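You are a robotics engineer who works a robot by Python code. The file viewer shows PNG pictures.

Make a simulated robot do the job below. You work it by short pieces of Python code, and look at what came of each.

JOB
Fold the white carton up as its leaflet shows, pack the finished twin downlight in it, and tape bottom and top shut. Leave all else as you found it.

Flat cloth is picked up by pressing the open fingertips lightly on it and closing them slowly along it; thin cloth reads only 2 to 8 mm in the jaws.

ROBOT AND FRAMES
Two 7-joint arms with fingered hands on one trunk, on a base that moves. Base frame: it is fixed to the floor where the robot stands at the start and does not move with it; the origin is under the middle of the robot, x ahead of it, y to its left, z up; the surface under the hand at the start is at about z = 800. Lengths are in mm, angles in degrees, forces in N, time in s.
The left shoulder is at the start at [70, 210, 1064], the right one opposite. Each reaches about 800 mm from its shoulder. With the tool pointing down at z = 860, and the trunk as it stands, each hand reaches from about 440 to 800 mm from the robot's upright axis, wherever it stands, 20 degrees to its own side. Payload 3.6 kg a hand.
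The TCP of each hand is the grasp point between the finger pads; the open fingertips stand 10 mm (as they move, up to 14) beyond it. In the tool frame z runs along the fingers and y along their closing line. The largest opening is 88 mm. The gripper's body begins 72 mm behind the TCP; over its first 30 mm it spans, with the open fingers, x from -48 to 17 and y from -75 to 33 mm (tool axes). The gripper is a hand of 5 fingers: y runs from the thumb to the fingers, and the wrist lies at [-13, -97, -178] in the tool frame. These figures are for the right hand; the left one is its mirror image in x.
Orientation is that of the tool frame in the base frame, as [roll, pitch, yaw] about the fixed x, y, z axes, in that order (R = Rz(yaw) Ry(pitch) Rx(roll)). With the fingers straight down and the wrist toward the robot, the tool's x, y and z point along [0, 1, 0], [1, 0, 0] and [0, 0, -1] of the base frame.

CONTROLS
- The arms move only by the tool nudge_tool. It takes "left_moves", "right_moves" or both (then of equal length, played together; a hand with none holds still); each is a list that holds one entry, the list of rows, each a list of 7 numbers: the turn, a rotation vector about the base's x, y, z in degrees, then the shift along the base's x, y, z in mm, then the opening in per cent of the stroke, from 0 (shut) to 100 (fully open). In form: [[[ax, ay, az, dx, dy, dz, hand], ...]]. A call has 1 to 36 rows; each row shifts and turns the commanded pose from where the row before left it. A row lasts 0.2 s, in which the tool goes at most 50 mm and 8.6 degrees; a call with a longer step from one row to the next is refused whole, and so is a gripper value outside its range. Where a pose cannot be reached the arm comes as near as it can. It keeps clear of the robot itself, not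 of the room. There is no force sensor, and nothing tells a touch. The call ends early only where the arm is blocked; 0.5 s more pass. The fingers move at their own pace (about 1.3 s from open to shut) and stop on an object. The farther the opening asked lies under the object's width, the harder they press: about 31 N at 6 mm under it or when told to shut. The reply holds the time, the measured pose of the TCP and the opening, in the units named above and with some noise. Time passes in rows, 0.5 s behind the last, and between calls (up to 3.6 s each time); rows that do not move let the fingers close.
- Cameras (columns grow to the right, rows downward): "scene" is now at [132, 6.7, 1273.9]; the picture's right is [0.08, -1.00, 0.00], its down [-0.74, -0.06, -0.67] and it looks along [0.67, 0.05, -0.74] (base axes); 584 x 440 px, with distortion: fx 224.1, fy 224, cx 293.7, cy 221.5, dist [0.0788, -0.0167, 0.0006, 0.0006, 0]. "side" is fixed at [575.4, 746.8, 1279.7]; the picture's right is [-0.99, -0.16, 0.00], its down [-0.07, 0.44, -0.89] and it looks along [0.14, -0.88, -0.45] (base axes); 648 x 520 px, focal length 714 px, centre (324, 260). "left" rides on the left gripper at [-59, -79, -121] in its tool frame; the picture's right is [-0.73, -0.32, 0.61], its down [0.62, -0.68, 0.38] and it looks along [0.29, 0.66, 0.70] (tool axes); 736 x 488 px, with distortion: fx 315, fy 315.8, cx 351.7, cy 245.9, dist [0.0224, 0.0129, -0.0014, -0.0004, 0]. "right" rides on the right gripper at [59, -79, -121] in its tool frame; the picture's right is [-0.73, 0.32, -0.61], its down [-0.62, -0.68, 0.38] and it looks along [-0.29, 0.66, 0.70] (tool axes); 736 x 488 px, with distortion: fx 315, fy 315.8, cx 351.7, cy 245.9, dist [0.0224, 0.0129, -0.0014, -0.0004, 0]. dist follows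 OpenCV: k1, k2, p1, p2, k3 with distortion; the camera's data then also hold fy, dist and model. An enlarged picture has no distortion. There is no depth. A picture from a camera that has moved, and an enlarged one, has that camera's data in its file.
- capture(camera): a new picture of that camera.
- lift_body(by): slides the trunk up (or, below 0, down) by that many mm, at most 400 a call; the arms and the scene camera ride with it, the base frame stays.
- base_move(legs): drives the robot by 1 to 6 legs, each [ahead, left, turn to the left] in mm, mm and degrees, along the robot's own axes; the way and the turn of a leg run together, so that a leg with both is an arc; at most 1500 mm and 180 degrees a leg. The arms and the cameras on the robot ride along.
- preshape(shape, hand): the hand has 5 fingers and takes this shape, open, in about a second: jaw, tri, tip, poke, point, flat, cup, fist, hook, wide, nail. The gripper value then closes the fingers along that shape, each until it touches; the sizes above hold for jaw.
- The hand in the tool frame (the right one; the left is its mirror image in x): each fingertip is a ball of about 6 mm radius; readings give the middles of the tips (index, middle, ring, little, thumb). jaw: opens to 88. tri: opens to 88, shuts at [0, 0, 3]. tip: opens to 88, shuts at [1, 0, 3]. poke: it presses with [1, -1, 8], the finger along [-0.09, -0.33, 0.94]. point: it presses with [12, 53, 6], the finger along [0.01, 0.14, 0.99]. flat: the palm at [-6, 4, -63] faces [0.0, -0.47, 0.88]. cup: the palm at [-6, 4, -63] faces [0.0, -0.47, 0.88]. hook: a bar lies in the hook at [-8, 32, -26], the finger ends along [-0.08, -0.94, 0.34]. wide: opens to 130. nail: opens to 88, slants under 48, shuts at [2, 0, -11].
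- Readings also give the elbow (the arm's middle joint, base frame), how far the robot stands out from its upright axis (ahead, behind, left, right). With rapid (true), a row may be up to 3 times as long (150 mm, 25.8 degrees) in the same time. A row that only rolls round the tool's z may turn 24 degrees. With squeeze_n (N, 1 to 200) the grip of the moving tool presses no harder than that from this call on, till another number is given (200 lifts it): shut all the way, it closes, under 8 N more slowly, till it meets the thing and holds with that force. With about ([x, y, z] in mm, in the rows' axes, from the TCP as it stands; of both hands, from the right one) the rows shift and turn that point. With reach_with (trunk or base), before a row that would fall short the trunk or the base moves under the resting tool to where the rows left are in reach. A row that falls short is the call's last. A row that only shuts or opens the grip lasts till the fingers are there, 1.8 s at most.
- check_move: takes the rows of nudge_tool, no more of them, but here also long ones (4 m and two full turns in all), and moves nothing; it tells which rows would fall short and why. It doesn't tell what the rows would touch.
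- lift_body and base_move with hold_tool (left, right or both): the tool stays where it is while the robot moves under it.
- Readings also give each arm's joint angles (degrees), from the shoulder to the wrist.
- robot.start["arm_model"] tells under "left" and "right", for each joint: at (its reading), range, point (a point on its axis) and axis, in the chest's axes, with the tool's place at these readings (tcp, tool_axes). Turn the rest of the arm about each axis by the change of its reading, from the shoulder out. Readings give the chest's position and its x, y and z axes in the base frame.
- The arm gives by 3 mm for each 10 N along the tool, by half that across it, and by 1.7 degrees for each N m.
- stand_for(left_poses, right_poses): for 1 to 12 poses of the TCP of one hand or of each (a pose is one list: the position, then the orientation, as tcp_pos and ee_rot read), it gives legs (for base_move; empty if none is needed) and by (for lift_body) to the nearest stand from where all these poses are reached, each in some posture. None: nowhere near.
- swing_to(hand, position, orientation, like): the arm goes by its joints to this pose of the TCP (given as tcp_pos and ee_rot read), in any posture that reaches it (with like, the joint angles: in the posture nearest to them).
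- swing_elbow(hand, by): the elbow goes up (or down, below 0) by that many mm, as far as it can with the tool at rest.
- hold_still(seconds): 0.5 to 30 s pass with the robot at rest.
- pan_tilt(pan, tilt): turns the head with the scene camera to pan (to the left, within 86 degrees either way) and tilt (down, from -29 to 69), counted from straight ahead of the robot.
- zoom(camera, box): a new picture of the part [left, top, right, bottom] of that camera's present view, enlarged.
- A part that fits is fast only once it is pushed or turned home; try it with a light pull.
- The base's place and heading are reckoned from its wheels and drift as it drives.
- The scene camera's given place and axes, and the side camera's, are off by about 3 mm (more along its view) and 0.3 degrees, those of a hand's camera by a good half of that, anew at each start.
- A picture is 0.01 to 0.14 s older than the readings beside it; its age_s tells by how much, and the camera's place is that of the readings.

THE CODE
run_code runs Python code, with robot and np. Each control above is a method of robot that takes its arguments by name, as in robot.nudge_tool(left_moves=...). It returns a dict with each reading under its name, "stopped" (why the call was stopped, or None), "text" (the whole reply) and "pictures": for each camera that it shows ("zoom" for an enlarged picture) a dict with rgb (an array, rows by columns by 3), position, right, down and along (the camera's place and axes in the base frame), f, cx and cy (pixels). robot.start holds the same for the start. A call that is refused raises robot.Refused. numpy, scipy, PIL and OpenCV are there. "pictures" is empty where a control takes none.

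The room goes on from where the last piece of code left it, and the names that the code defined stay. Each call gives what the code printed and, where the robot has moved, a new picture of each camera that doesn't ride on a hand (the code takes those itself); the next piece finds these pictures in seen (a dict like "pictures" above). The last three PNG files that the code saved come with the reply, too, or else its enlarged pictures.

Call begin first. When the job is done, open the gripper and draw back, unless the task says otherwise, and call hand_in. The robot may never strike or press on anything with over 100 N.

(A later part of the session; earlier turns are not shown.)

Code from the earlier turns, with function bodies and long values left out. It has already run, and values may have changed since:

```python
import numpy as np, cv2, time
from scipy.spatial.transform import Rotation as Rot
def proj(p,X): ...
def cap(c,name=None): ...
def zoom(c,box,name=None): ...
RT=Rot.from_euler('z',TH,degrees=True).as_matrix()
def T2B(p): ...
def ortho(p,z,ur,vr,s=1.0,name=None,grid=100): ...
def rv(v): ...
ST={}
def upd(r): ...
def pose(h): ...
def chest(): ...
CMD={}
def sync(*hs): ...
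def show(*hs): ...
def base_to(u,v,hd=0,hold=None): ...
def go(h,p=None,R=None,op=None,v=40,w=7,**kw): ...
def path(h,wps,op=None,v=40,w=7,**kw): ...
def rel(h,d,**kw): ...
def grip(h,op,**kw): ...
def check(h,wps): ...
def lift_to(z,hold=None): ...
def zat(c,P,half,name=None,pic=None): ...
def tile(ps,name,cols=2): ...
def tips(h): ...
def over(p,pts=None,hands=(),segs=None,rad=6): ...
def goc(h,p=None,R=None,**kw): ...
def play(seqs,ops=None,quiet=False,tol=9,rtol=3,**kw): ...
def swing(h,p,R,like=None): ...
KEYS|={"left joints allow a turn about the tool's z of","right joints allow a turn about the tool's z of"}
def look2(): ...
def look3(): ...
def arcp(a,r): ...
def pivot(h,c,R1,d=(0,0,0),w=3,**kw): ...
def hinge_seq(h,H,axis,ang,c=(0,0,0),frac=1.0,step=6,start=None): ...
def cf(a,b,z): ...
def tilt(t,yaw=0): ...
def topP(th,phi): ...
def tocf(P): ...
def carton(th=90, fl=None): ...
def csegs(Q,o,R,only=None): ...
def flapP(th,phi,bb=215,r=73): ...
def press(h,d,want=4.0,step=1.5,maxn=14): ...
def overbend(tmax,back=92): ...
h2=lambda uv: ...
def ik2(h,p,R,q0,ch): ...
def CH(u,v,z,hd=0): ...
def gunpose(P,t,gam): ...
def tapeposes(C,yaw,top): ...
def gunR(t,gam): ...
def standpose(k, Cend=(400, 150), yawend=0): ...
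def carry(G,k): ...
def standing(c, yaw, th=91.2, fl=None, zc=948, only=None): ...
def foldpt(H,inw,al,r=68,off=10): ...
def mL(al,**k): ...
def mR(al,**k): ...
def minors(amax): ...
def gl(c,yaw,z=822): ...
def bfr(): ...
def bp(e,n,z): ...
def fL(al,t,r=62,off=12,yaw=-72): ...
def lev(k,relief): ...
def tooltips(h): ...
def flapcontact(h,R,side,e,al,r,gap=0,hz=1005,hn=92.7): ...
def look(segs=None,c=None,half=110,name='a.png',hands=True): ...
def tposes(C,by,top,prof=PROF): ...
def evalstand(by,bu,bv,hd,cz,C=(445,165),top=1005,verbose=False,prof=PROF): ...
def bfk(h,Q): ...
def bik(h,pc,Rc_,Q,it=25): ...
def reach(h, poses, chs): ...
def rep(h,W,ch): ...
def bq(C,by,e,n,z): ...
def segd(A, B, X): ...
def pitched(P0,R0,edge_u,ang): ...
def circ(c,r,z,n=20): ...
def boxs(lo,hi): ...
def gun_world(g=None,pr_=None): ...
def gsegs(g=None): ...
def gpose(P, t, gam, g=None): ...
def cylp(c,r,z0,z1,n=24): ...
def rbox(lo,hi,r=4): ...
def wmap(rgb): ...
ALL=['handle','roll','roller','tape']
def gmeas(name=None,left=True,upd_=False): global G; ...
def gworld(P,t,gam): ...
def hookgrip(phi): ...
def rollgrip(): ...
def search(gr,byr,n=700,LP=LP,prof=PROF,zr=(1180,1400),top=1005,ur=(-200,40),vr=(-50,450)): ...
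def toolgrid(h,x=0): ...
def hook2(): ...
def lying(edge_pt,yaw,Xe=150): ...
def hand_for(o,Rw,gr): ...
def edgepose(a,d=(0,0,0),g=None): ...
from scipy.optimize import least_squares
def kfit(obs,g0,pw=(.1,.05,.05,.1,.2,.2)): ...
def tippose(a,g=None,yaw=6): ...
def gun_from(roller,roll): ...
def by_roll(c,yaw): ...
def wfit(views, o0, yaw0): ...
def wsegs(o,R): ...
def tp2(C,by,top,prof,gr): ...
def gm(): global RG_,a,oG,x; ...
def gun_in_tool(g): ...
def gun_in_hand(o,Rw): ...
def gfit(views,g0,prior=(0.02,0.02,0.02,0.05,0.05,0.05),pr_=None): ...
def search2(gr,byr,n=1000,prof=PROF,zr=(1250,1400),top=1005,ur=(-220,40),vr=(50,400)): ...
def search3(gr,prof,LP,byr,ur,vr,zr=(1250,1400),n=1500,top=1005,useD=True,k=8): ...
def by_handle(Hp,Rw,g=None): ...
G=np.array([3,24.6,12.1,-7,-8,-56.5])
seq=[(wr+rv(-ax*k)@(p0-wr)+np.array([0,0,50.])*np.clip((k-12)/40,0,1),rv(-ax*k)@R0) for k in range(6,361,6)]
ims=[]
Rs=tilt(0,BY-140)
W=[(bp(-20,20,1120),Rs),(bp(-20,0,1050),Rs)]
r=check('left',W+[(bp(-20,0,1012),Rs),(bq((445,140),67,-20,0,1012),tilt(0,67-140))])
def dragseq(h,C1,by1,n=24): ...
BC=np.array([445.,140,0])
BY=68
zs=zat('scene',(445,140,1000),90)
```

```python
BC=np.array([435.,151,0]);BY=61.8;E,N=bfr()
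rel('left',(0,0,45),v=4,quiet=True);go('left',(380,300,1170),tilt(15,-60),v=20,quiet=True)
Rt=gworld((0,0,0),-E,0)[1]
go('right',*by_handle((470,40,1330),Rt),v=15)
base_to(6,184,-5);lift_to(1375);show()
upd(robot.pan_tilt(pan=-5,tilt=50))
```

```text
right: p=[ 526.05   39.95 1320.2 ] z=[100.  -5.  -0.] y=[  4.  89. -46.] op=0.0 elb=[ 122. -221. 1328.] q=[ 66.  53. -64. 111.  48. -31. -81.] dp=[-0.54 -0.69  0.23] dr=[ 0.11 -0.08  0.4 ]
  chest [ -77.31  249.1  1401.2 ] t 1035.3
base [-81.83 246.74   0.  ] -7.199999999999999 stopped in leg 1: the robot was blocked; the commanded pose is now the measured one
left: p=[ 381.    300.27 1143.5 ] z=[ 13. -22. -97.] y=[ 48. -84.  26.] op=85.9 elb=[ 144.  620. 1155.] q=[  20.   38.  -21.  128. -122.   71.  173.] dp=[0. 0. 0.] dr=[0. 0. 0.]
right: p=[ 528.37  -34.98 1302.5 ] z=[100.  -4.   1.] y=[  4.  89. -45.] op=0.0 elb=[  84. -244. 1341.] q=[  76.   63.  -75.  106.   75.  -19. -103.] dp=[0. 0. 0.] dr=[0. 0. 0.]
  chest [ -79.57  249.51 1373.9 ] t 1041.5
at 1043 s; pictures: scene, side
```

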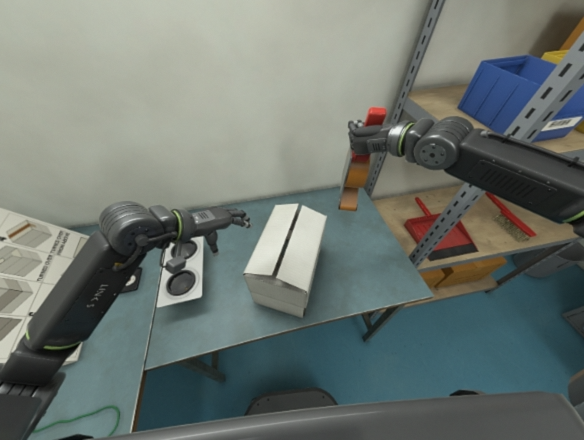

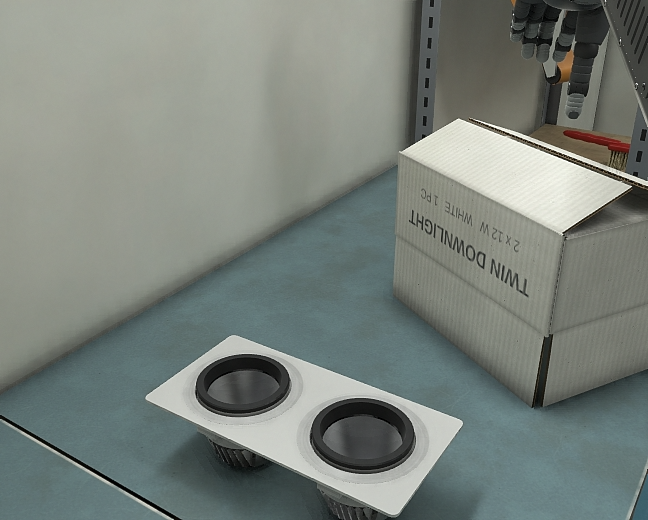

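```python
r=upd(robot.base_move(legs=[[-10,0,0]]));print(r['stopped']);print([l for l in r['text'].split('\n') if l.split(':')[0] not in KEYS or l.startswith('robot') or l.startswith('clock') or l.startswith('stands')]);sync();show()
tile([over(cap('right'),segs=gsegs()),cap('left')],'a.png',2)
```

```text
stopped in leg 1: the robot was blocked; the commanded pose is now the measured one
['clock: 1045.1', 'robot x, y, heading: [26.2, 258.8, -31.3]', 'stands out: [643.0, 267.0, 467.0, 542.0]', 'stopped in leg 1: the robot was blocked; the commanded pose is now the measured one']
left: p=[ 381.26  300.17 1143.2 ] z=[ 13. -22. -97.] y=[ 48. -84.  26.] op=85.9 elb=[ 143.  617. 1149.] q=[  20.   38.  -21.  128. -122.   71.  173.] dp=[0. 0. 0.] dr=[0. 0. 0.]
right: p=[ 528.93  -33.53 1300.2 ] z=[100.  -4.   1.] y=[  5.  89. -45.] op=0.0 elb=[  87. -248. 1342.] q=[  75.   63.  -75.  106.   75.  -19. -103.] dp=[0. 0. 0.] dr=[0. 0. 0.]
  chest [ -79.31  249.41 1373.9 ] t 1045.1
at 1045 s; pictures: scene, side, a.png
```

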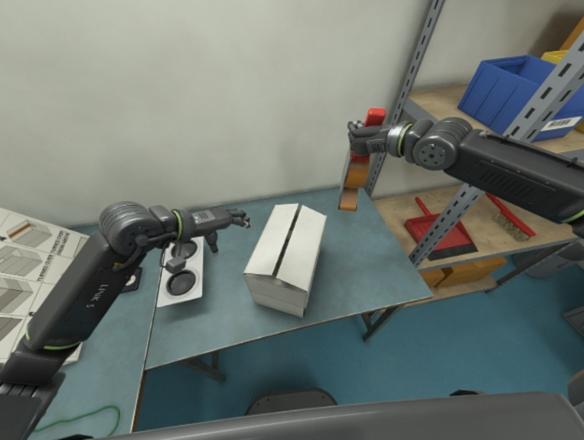

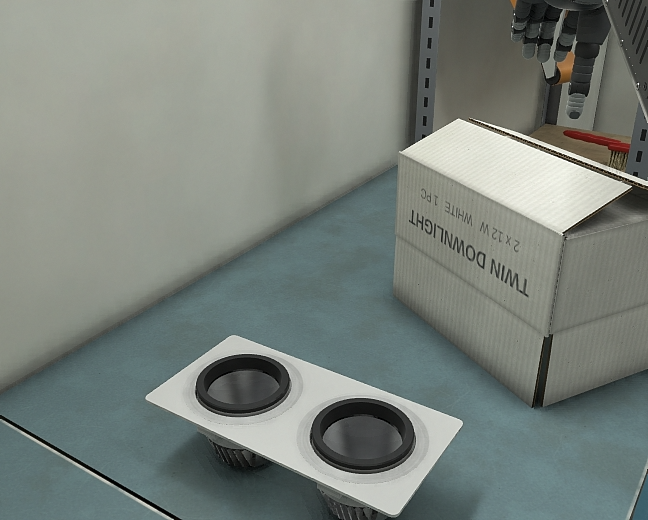

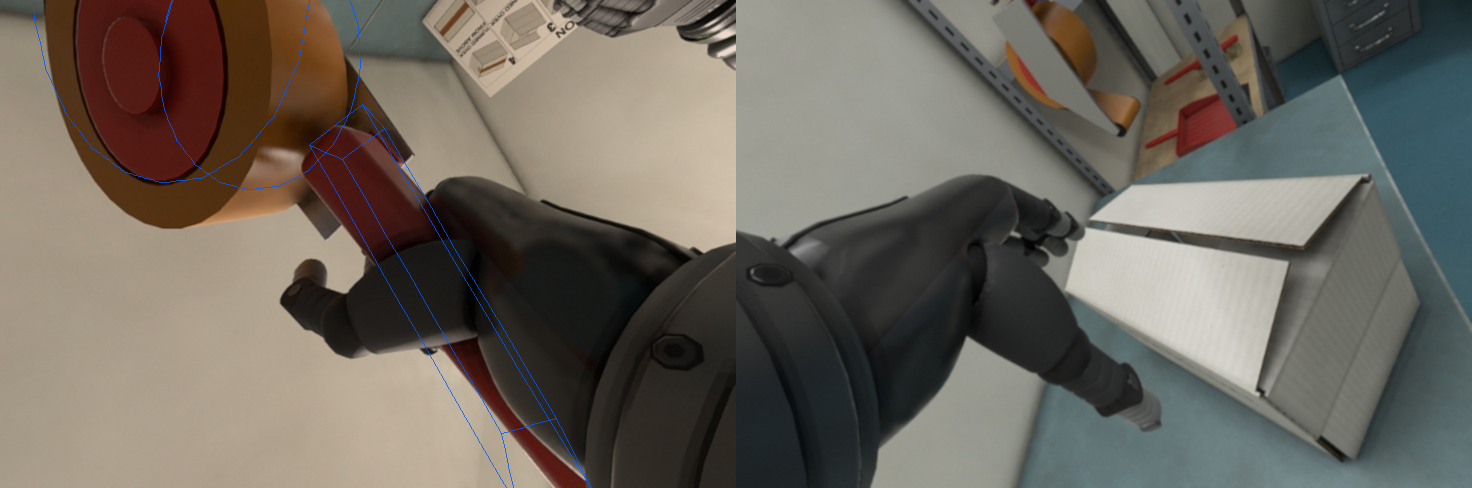

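```python
def gcheck(name=None,g0=None,left=False,half=110):
    o,Rw=gun_world(g0);c=o+Rw@[130,20,0];a=[zat('scene',c,half),cap('right')]
    V=[(a[0],ALL),(a[1],['handle','roll'])]
    if left: a.append(zat('left',c,170));V.append((a[2],['roller','tape']))
    g=gfit(V,G if g0 is None else g0,prior=[.004]*6);print('g',g,np.array(ST['right_fingertips']).round().tolist())
    if name: tile([over(p,segs=gsegs(g)) for p in a],name,2)
    return g
upd(robot.pan_tilt(pan=-15,tilt=35))
G=gcheck(g0=G+[-8,0,0,-4,0,0]);upd(robot.hold_still(seconds=15));G=gcheck('a.png')
o,Rw=gun_world();z=zat('scene',o+Rw@[240,28,0],40,'b.png')
```

```text
g [  5.75  26.04   2.33  -8.57  -7.38 -59.2 ] [[4.0, -7.0, -45.0], [-8.0, -8.0, -46.0], [-20.0, -12.0, -48.0], [-36.0, -1.0, -53.0], [25.0, -4.0, -10.0]]
g [  4.98  26.11   2.74  -8.94  -7.52 -59.31] [[5.0, -8.0, -46.0], [-7.0, -7.0, -46.0], [-20.0, -12.0, -48.0], [-36.0, -1.0, -53.0], [24.0, -4.0, -10.0]]
at 1061 s; pictures: scene, side, a.png, b.png
```

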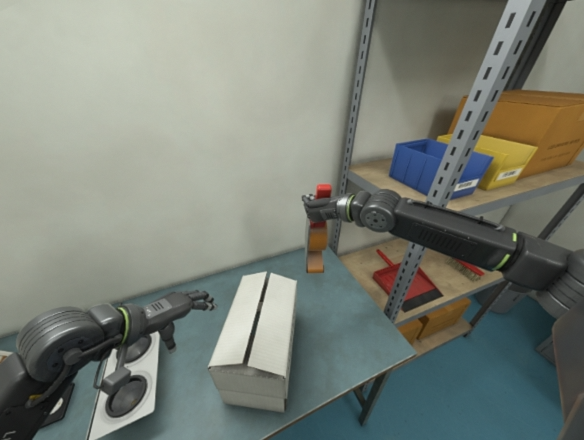

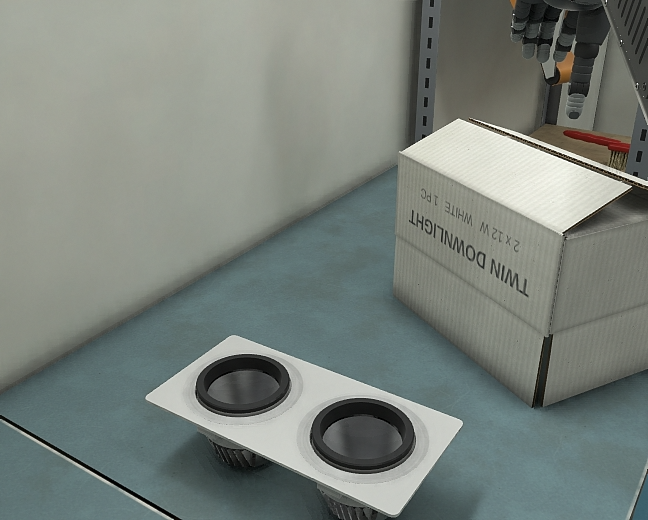

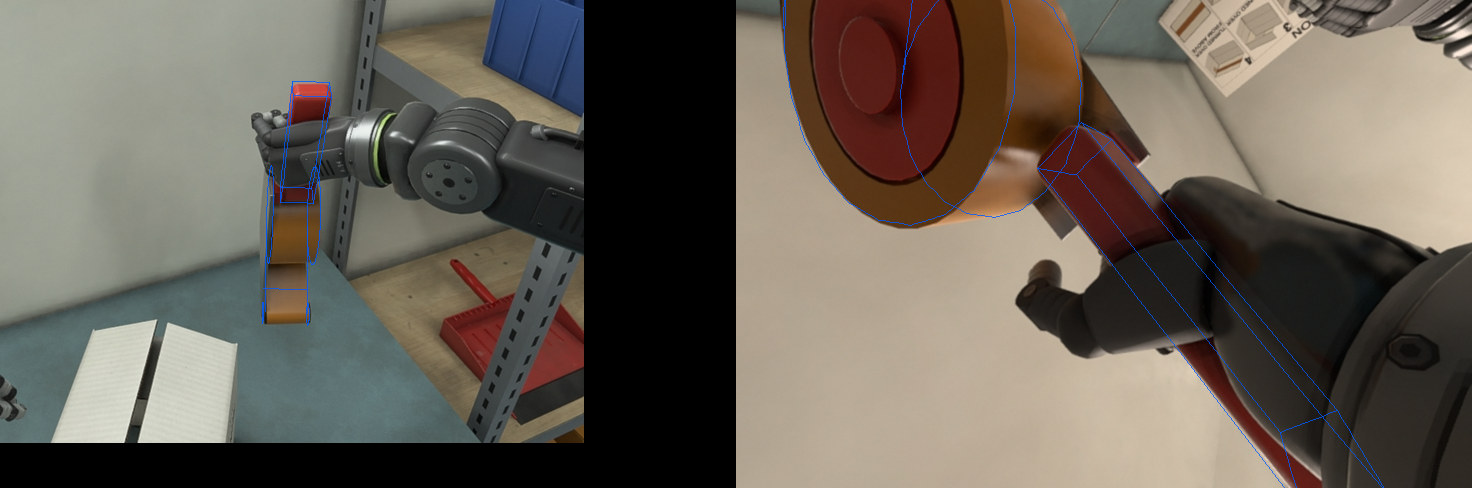

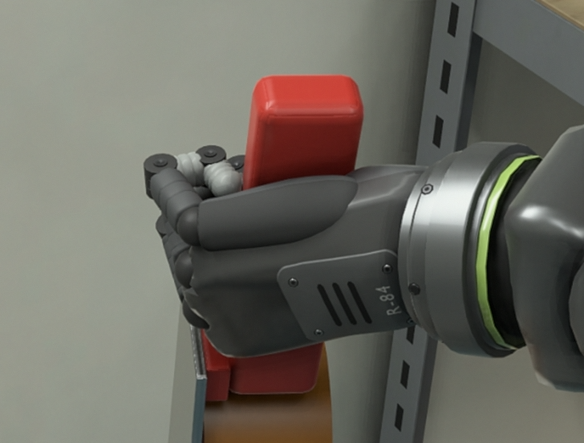

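```python
W=[by_handle((480,-110,1250),Rt),by_handle((480,-120,1085),Rt)]
r=check('right',W)
if 'every row is in reach' in r['text']:
    path('right',W,v=12,w=3)
    upd(robot.pan_tilt(pan=-15,tilt=45))
    grip('right',0);g=gcheck('a.png')
    r=upd(robot.base_move(legs=[[-10,0,0]]));print(r['stopped'],ST['robot x, y, heading']);sync();show('right')
```

```text
right every row is in reach
right fingertips at the last pose, as now bent (base frame): [[394.0, -318.0, 1072.0], [399.0, -314.0, 1083.0], [399.0, -313.0, 1096.0], [404.0, -297.0, 1107.0], [419.0, -340.0, 1047.0]]
right: p=[ 534.86 -125.04 1066.4 ] z=[ 98. -12. -14.] y=[  5.  91. -42.] op=0.0 elb=[  71. -207. 1214.] q=[  36.   51.  -48.   77.  118.  -22. -168.] dp=[-2.07 -0.98  1.3 ] dr=[-0.13 -0.16  0.14]
  chest [ -78.48  247.81 1373.2 ] t 1066.6
right: p=[ 535.67 -124.89 1067.4 ] z=[ 98. -12. -15.] y=[  5.  91. -42.] op=0.0 elb=[  73. -209. 1214.] q=[  36.   51.  -47.   77.  118.  -22. -168.] dp=[-1.26 -0.84  2.3 ] dr=[-0.   -0.12  0.22]
  chest [ -78.48  247.81 1373.2 ] t 1073.5
g [  5.13  26.01   2.26  -7.89  -7.46 -59.01] [[4.0, -8.0, -46.0], [-7.0, -7.0, -46.0], [-20.0, -11.0, -48.0], [-36.0, -1.0, -53.0], [24.0, -4.0, -10.0]]
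None [17.8, 265.5, -31.4]
right: p=[ 528.07 -124.58 1067.7 ] z=[ 98. -12. -15.] y=[  5.  91. -42.] op=0.0 elb=[  61. -204. 1214.] q=[  36.   51.  -48.   77.  118.  -22. -168.] dp=[0. 0. 0.] dr=[0. 0. 0.]
  chest [ -89.16  249.37 1372.7 ] t 1075.2
at 1075 s; pictures: scene, side, a.png
```

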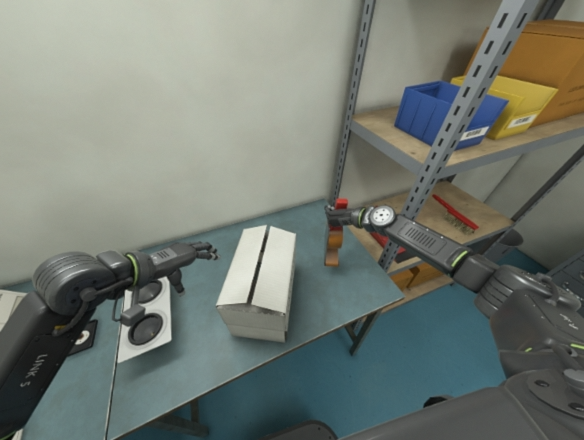

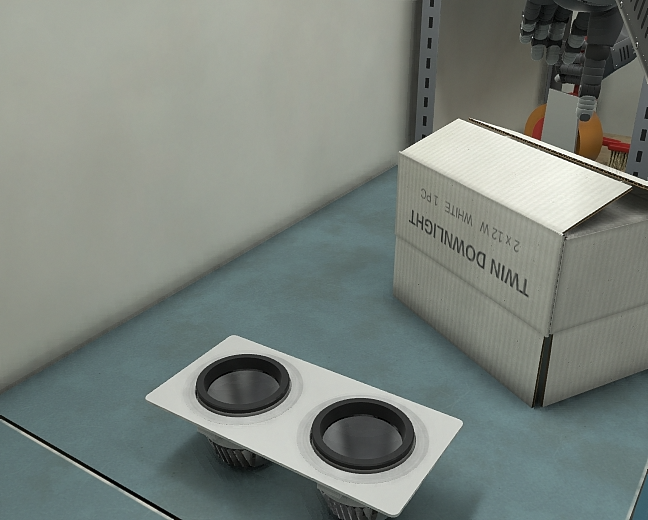

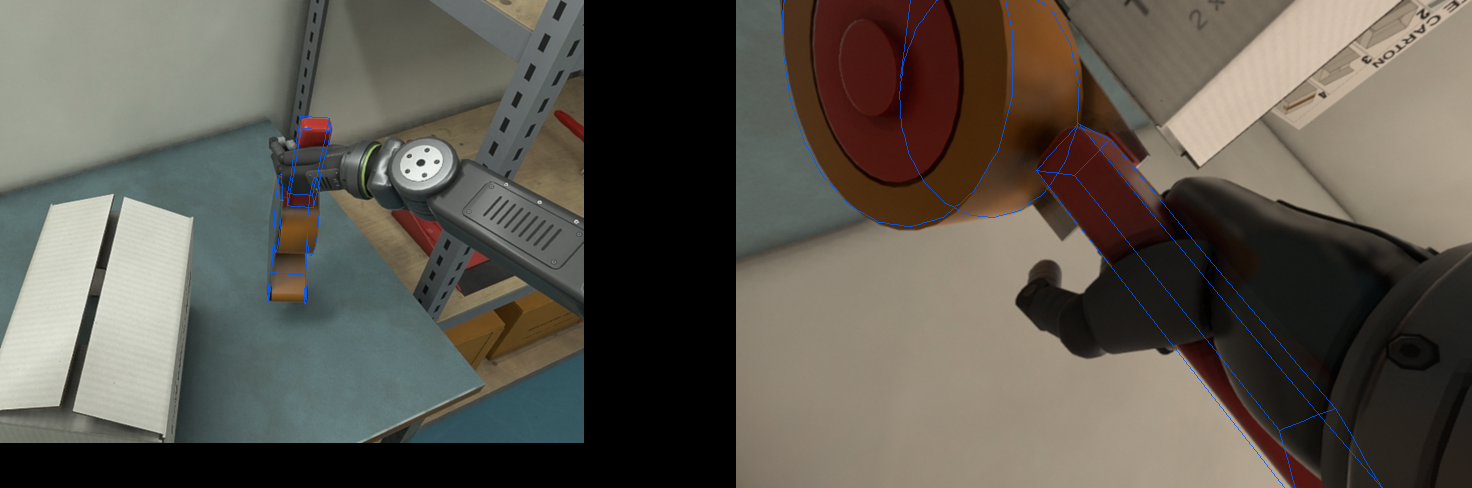

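```python
G=np.array([5.1,26.05,2.45,-8.4,-7.5,-59.1])
path('right',[by_handle((470,-80,1290),Rt),by_handle((460,60,1330),Rt)],v=15,w=3)
base_to(6,184,-5);show()
upd(robot.pan_tilt(pan=-8,tilt=48))
```

```text
right: p=[ 512.2    59.05 1312.3 ] z=[ 98. -12. -15.] y=[  5.  91. -41.] op=0.0 elb=[ 139. -198. 1296.] q=[ 67.  47. -57. 112.  51. -47. -75.] dp=[-4.55  3.    1.87] dr=[ 0.07 -0.23  0.06]
  chest [ -89.84  250.16 1371.7 ] t 1081.3
base [  4.9  183.76   0.  ] -4.800000000000001 None
left: p=[ 467.23  254.27 1144.  ] z=[ 14. -22. -97.] y=[ 51. -82.  26.] op=85.9 elb=[ 220.  562. 1151.] q=[  20.   38.  -21.  128. -121.   71.  173.] dp=[0. 0. 0.] dr=[0. 0. 0.]
right: p=[ 620.49   15.95 1311.9 ] z=[ 99.  -9. -15.] y=[  2.  91. -41.] op=0.0 elb=[ 254. -255. 1296.] q=[ 67.  47. -57. 112.  51. -47. -75.] dp=[0. 0. 0.] dr=[0. 0. 0.]
  chest [  10.16  182.06 1371.3 ] t 1083.9
at 1085 s; pictures: scene, side
```

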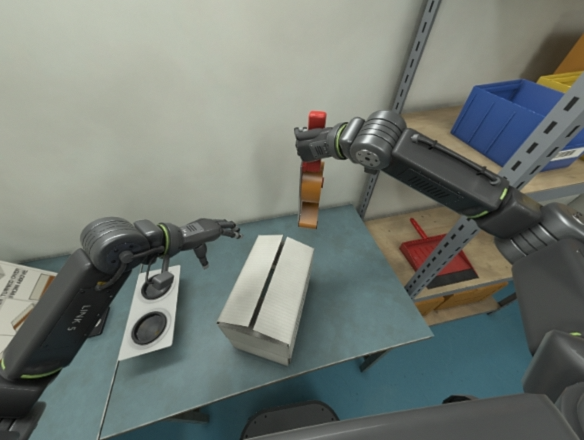

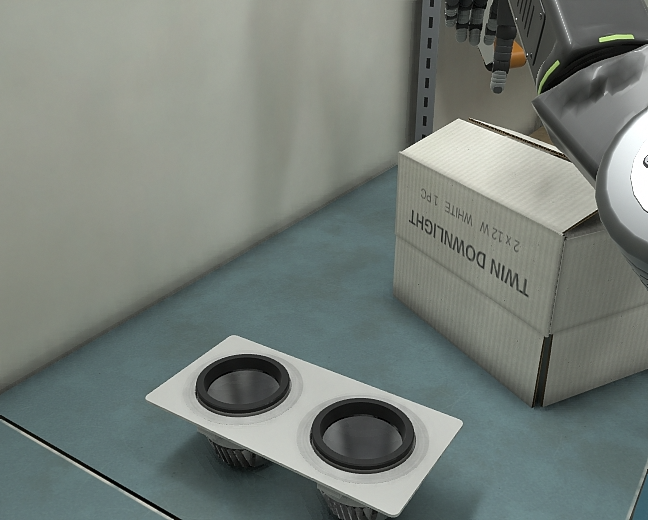

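```python
rel('left',(-20,40,25),v=15,quiet=True)
r=upd(robot.swing_elbow(hand='left',by=150));sync('left');show('left')
zs=zat('scene',(440,150,1000),110);tile([ortho(zs,1005,(250,650),(-50,350),2,grid=50)],'a.png',1)
rep('left',[(bp(0,10,1012),tilt(0,BY-140)),(bp(0,10,1012),tilt(0,BY-155)),(bp(0,68,1012),tilt(40,BY-135))],chest())
```

```text
left: p=[ 444.49  293.39 1171.3 ] z=[ 14. -22. -97.] y=[ 51. -82.  26.] op=85.9 elb=[ 197.  591. 1165.] q=[  16.   45.  -11.  133. -113.   73.  173.] dp=[0. 0. 0.] dr=[0. 0. 0.]
  chest [  10.09  182.47 1371.6 ] t 1087.1
[ 440.  160. 1012.] 37 [  70.   37. -100.  107.   67.  -37.    2.] wr [ 432.  257. 1190.] el [ 354.  525. 1279.]
[ 440.  160. 1012.] 35 [  72.   35. -100.  101.   88.  -39.  -28.] wr [ 458.  256. 1190.] el [ 360.  516. 1283.]
[ 467.  211. 1012.] 46 [ 42.  52. -80.  98.  -6.  20.  55.] wr [ 425.  395. 1086.] el [ 258.  597. 1217.]
at 1087 s; pictures: scene, side, a.png
```

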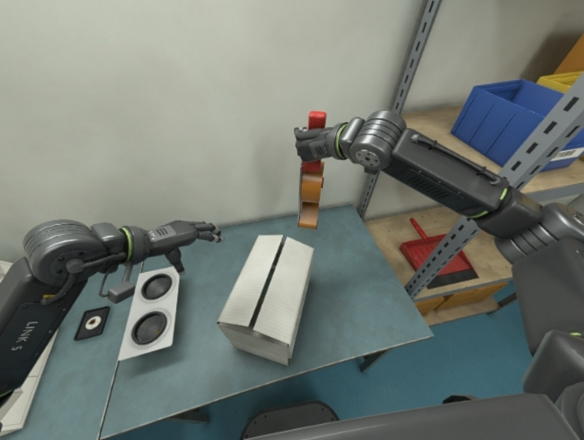

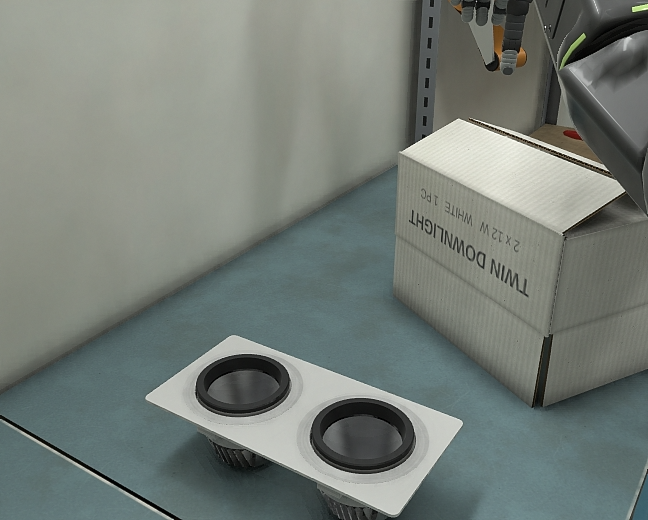

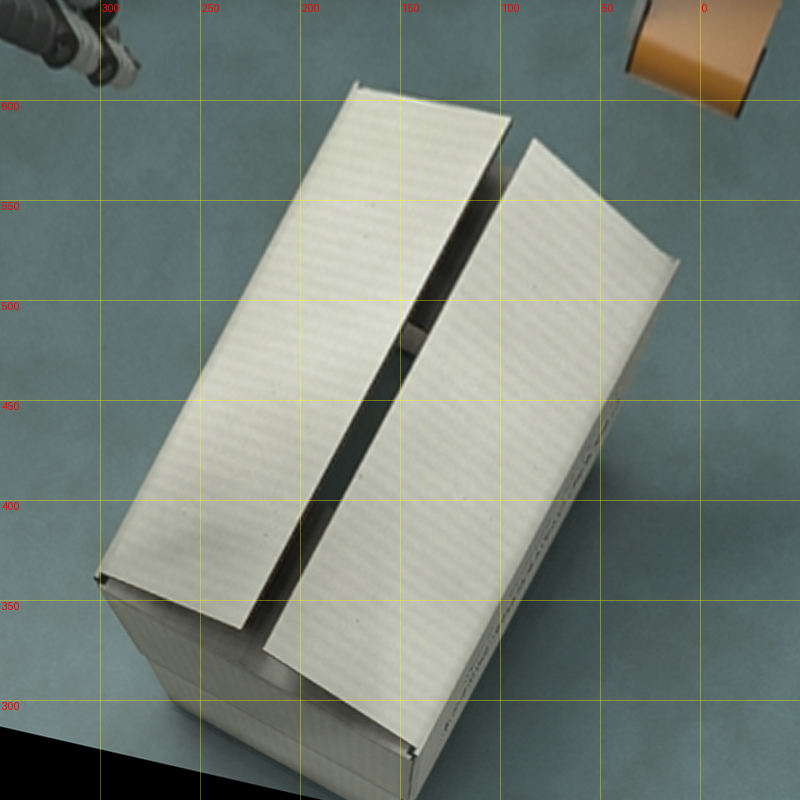

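```python
BC=np.array([441.3,156.3,0]);BY=62.;E,N=bfr();Rs=tilt(0,BY-145)
go('left',(470,380,1180),v=20,quiet=True)
swing('left',(500,330,1150),Rs,like=(85,40,-110,100,70,-50,0))
W=[(bp(5,14,1090),Rs),(bp(5,14,1050),Rs)]
r=check('left',W+[(bp(5,14,1008),Rs)])
if 'every row is in reach' in r['text']:
    path('left',W,v=20,w=6,op=100,quiet=True);goc('left',*W[1],quiet=True)
    go('left',bp(5,14,1014),v=5);press('left',(0,0,-1),want=2.5,step=1.2);show('left')
    T_=tips('left')-BC;print(np.c_[T_@E,T_@N,T_[:,2]])
zs=zat('scene',(440,150,1000),110);tile([ortho(zs,1004,(250,650),(-50,350),2,grid=50)],'a.png',1)
```

```text
left: p=[ 500.14  330.57 1149.7 ] z=[   0.   -0. -100.] y=[ 12. -99.   0.] op=85.9 elb=[ 279.  627. 1318.] q=[ 68.  60. -70. 106. 103. -64. -40.] dp=[0. 0. 0.] dr=[0. 0. 0.]
  chest [   9.3   184.97 1373.1 ] t 1092.5
left every row is in reach
left fingertips at the last pose, as now bent (base frame): [[461.0, -80.0, 1006.0], [475.0, -85.0, 1005.0], [487.0, -90.0, 1008.0], [501.0, -91.0, 1024.0], [494.0, 14.0, 1007.0]]
left: p=[ 452.28  168.73 1014.6 ] z=[  -0.   -0. -100.] y=[ 12. -99.  -0.] op=81.1 elb=[ 334.  532. 1238.] q=[ 59.  37. -84. 104.  73. -48. -16.] dp=[-0.01  2.41  0.6 ] dr=[-0.01  0.1  -0.  ]
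  chest [  10.1   184.89 1370.3 ] t 1098.8
press left [ 450.86  168.97 1013.2 ] 3.4 steps 4
left: p=[ 450.86  168.97 1013.2 ] z=[  -0.   -0. -100.] y=[ 12. -99.   0.] op=78.7 elb=[ 332.  528. 1238.] q=[ 59.  37. -84. 103.  73. -47. -16.] dp=[-1.43  2.65  4.  ] dr=[-0.11  0.09 -0.1 ]
  chest [   8.31  183.75 1370.3 ] t 1102.2
[[  26.75  -28.01 1010.9 ]
 [  38.45  -19.97 1010.17]
 [  50.88  -12.27 1012.85]
 [  59.07   -2.99 1029.02]
 [ -25.82   55.91 1013.21]]
at 1104 s; pictures: scene, side, a.png
```

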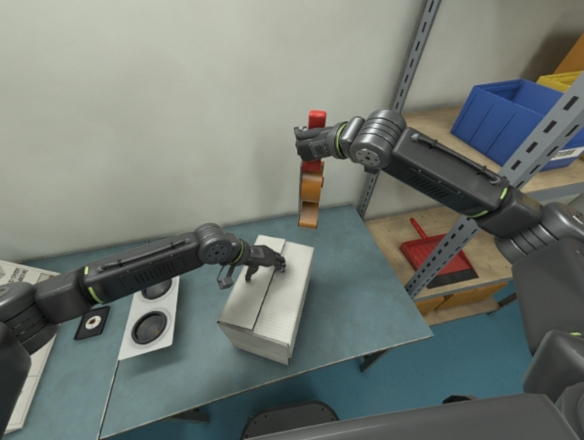

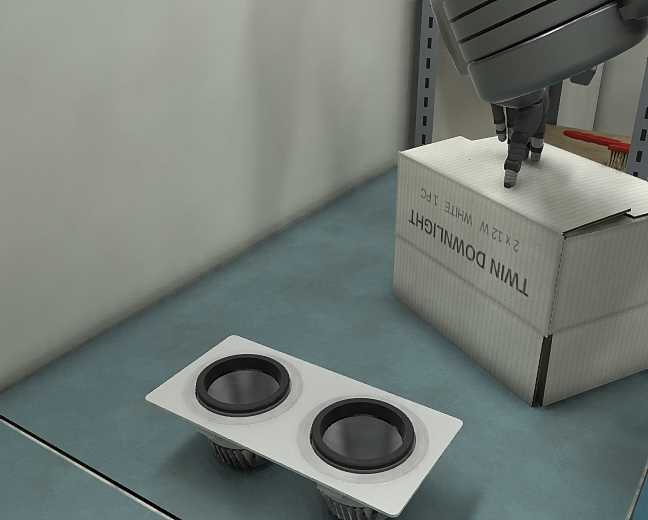

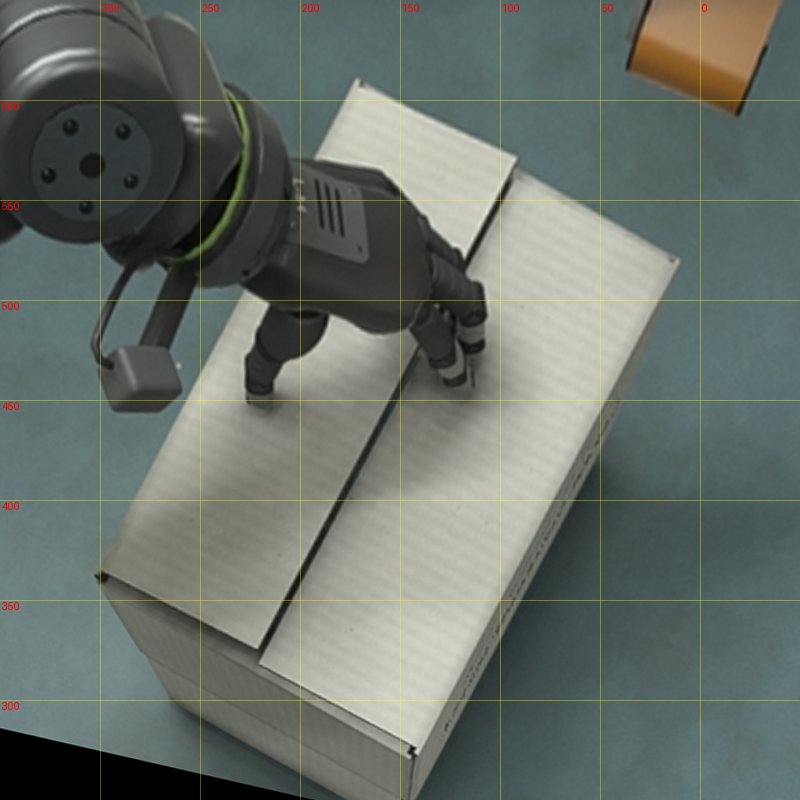

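```python
pivot('left',(0,49,3),tilt(3,BY-145),d=(0,0,-1.5),w=1)
T_=tips('left')-BC;print(np.c_[T_@E,T_@N,T_[:,2]])
zs=zat('scene',(440,150,1000),110);tile([ortho(zs,1004,(250,650),(-50,350),2,grid=50),zat('side',(440,150,1000),150)],'a.png',2)
```

```text
left: p=[ 453.62  167.46 1011.9 ] z=[   1.   -4. -100.] y=[ 12. -99.   4.] op=78.7 elb=[ 326.  535. 1234.] q=[ 58.  38. -83. 103.  74. -45. -18.] dp=[1.34 1.06 6.77] dr=[ 0.61 -0.03  0.  ]
  chest [   7.68  182.7  1369.6 ] t 1107.1
[[  30.    -28.04 1011.57]
 [  40.07  -18.89 1009.62]
 [  54.05  -12.19 1013.66]
 [  61.81   -2.4  1029.75]
 [ -24.84   56.9  1010.15]]
at 1110 s; pictures: scene, side, a.png
```

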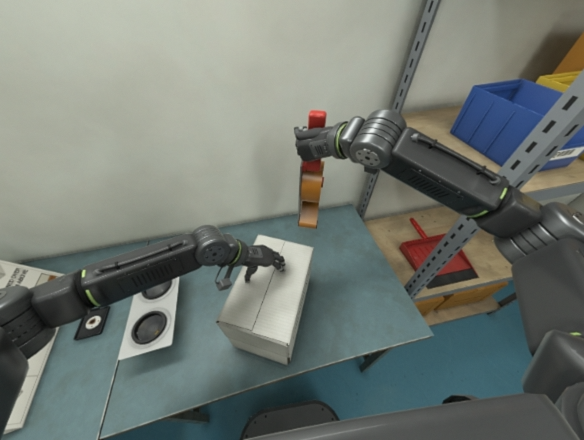

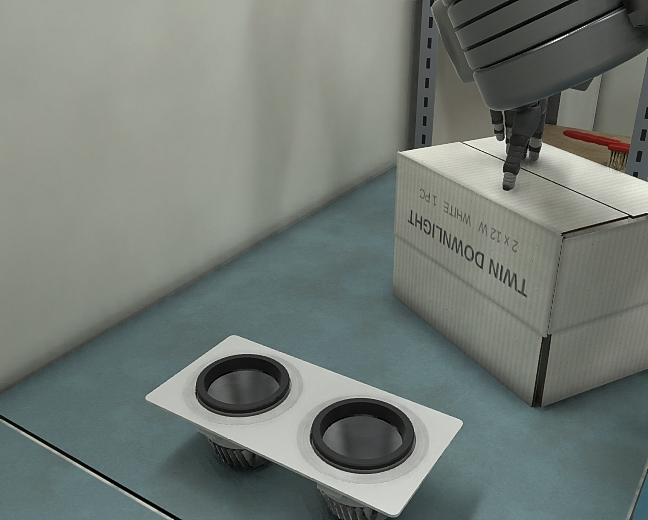

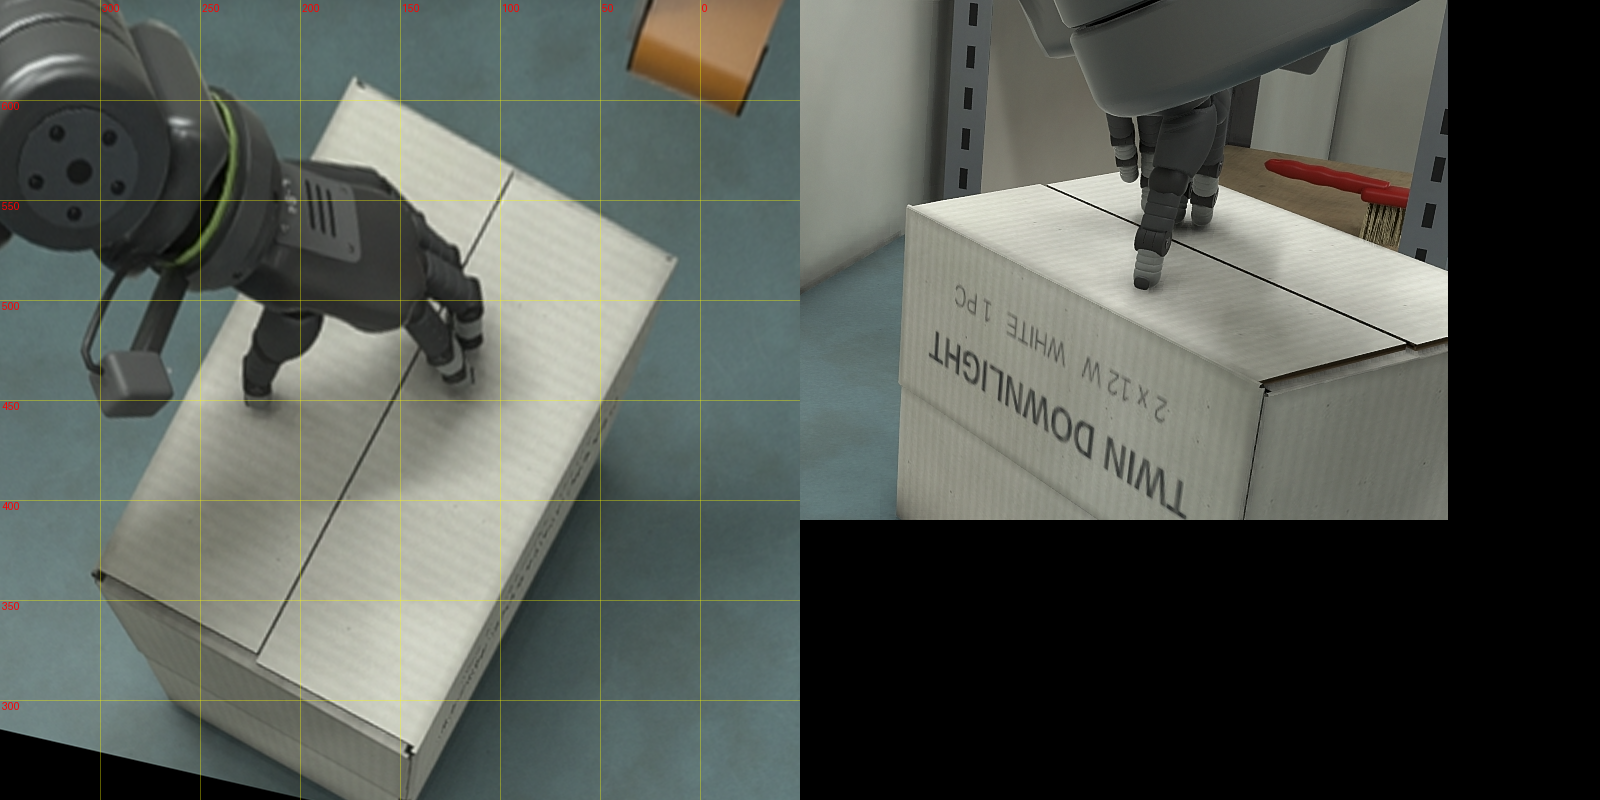

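```python
BC=np.array([442.5,157.5,0]);BY=62.2;E,N=bfr();UP=np.array([0,0,1.])
def rpose(e,z,gam,F=(0,0),n=0):
    # commanded hand pose for the roller at (e,n,z), leaning gam, pressing on the box with F=(Fe,Fz)
    P=bp(e,n,z);p,R=hand_for(*gworld(P,-E,gam),gun_in_tool(G));Fw=E*F[0]+UP*F[1];Ft=R.T@Fw
    return p+R@(Ft*[.15,.15,.3]),rv(1.7*np.cross(P-p,Fw)/1000)@R
def enz(v): return np.array([v@E,v@N,v[2]])
def rstate(tag=''):
    o,Rw=gun_world();p,R=pose('right');dr=Rot.from_matrix(R@CMD['right'][1].T).as_rotvec(degrees=True);oc,_=gun_world(None,CMD['right'])
    print(tag,'roller',enz(o-BC).round(1),'cmd',enz(oc-BC).round(1),'lean',round(np.degrees(np.arctan2(-Rw[:,0]@E,Rw[2,0])),1),'dp',enz(p-CMD['right'][0]).round(1),'dr',enz(dr).round(2),'q',np.round(ST['right_joint angles']).astype(int).tolist())
W=[rpose(175,1060,-10),rpose(180,1040,-28)]
r=check('right',W+[rpose(180,950,-28),rpose(155,950,-28),rpose(155,1004,-25),rpose(143,1017,-15),rpose(85,1017,0)])
if 'every row is in reach' in r['text']:
    path('right',W,v=10,w=3,quiet=True);rstate()
    o,Rw=gun_world();c=o+Rw@[130,20,0];a=[zat('scene',c,100),cap('right'),zat('left',o+Rw@[50,20,0],150),zat('side',o,150)]
    g=gfit([(a[0],ALL),(a[1],['handle','roll']),(a[2],['roller','tape'])],G,prior=[.01]*6);print(g,enz(gun_world(g)[0]-BC))
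    tile([over(p,segs=gsegs(g)) for p in a],'a.png',2)
```

```text
right every row is in reach
right fingertips at the last pose, as now bent (base frame): [[545.0, -135.0, 1235.0], [549.0, -132.0, 1245.0], [549.0, -131.0, 1260.0], [555.0, -115.0, 1269.0], [570.0, -158.0, 1209.0]]
 roller [ 178.4   -1.1 1039.5] cmd [ 180.   -0. 1040.] lean -28.1 dp [-1.4 -0.4 -0.8] dr [-0.02  0.09  0.2 ] q [72, 17, -55, 45, 87, -49, -114]
[  8.84  27.22   0.68 -10.09  -6.94 -59.55] [ 181.59    2.32 1038.83]
at 1122 s; pictures: scene, side, a.png
```

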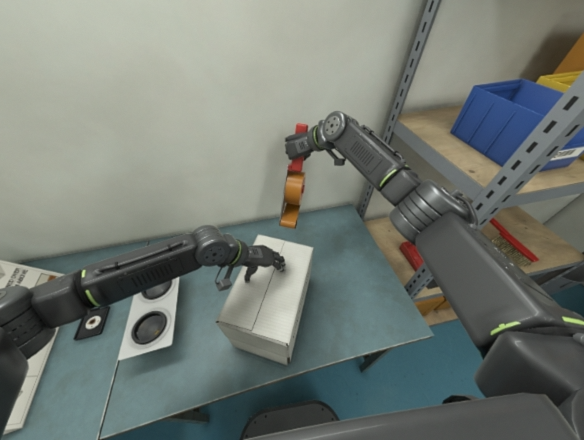

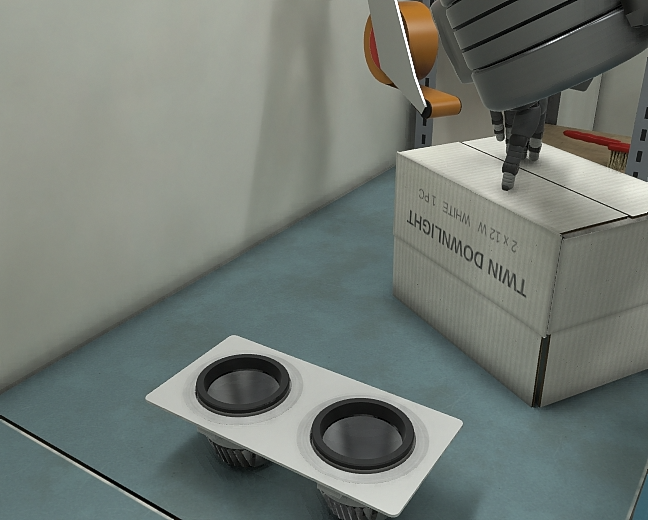

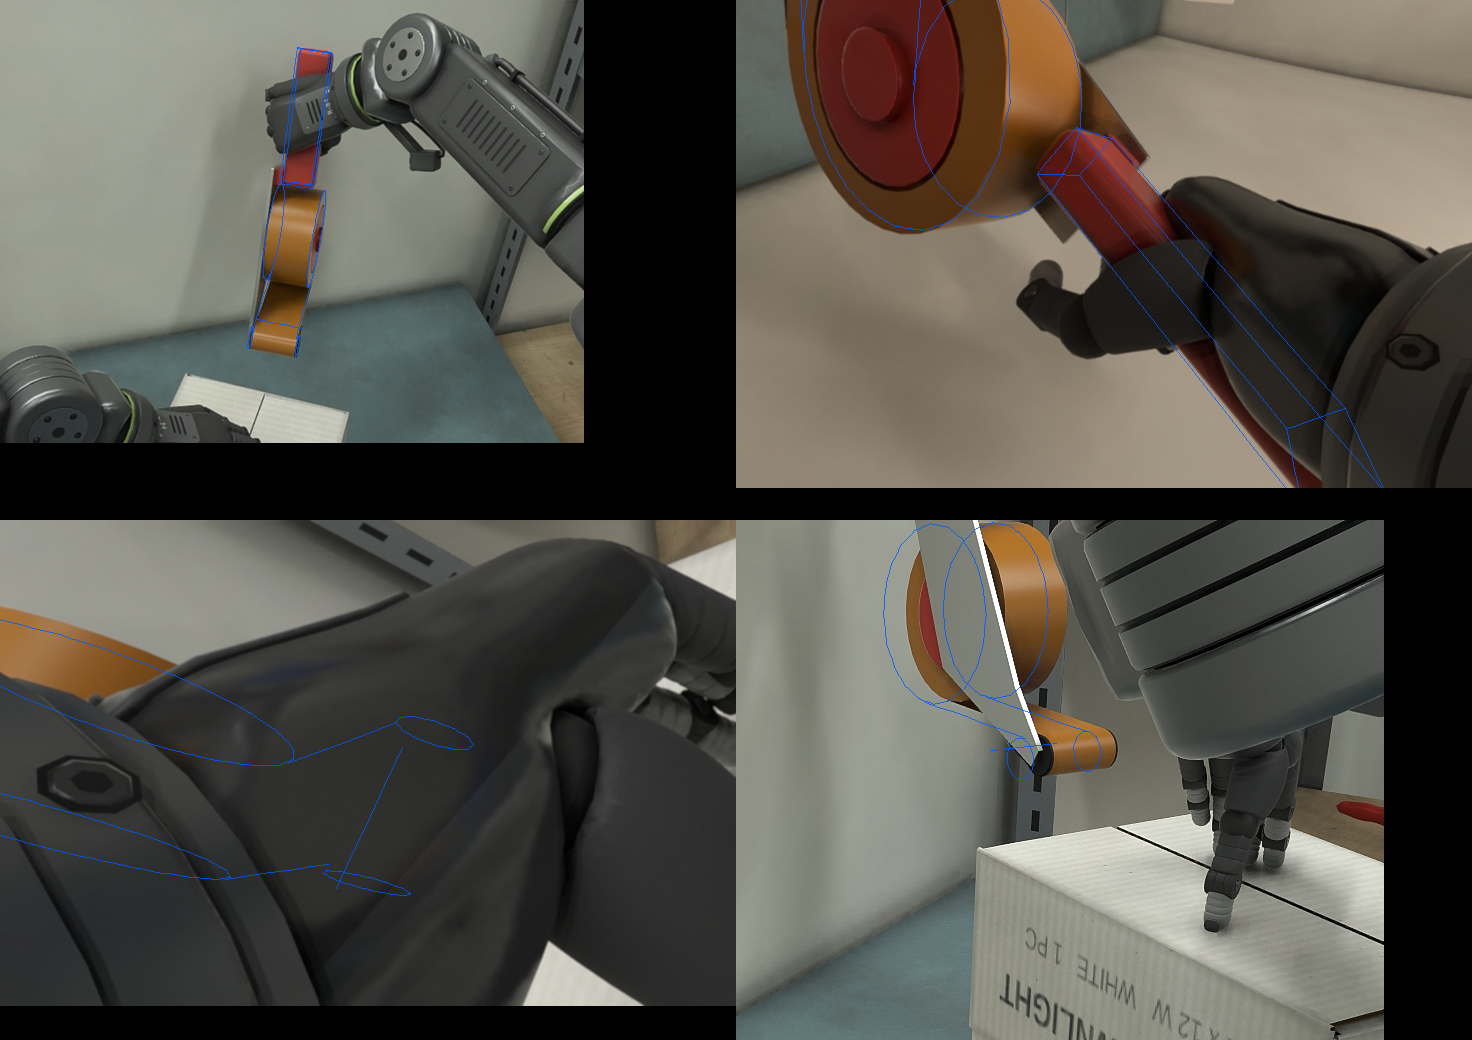

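```python
def shifted(p,d):
    q=dict(p);Rz=rv([0,0,d[3]]);c=T2B(bp(0,0,1000))
    q['position']=c+Rz@(np.array(p['position'])-c)+RT@np.array(d[:3])
    for k in ('right','down','along'): q[k]=Rz@np.array(p[k])
    return q
def sidecal(p,obs):
    f=lambda d:np.r_[np.concatenate([proj(shifted(p,d),T2B(X))[0]-uv for X,uv in obs]),d[:2]*0.03,d[2]*0.3,d[3]*1.0]
    s=least_squares(f,np.zeros(4));print('side shift',s.x,'res',s.fun[:-4].round(1));return s.x
SD=sidecal(a[3],[((611,172,1005),(243,329)),((563.5,93.5,1004),(380,307)),((364,304,1005),(596,510)),(tips('left')[4],(478,400))])
o,Rw=gun_world(g);z1=zat('scene',o+Rw@[15,10,0],49);z2=shifted(zoom('side',[385,65,493,152]),SD);s2=shifted(a[3],SD)
g2=gfit([(a[0],ALL),(a[1],['handle','roll']),(z1,['roller','tape']),(z1,['roller','tape']),(z2,['roller']),(z2,['roller']),(z2,['roller']),(s2,['roller'])],g+[0,0,2,0,0,0],prior=[.005]*6);o,Rw=gun_world(g2);print(g2,enz(o-BC),np.degrees(enz(Rw[:,2])))
tile([over(p,segs=gsegs(g2)) for p in (z1,z2,a[1],s2)],'a.png',2)
```

```text
side shift [1.73 9.17 1.11 1.54] res [-1.  -2.8 -2.5  1.2 -2.7 -1.2  6.   2.7]
[ 10.06  26.82   1.03 -11.65  -7.25 -59.89] [ 180.13    0.44 1041.71] [-4.41 57.04  2.95]
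at 1126 s; pictures: a.png
```

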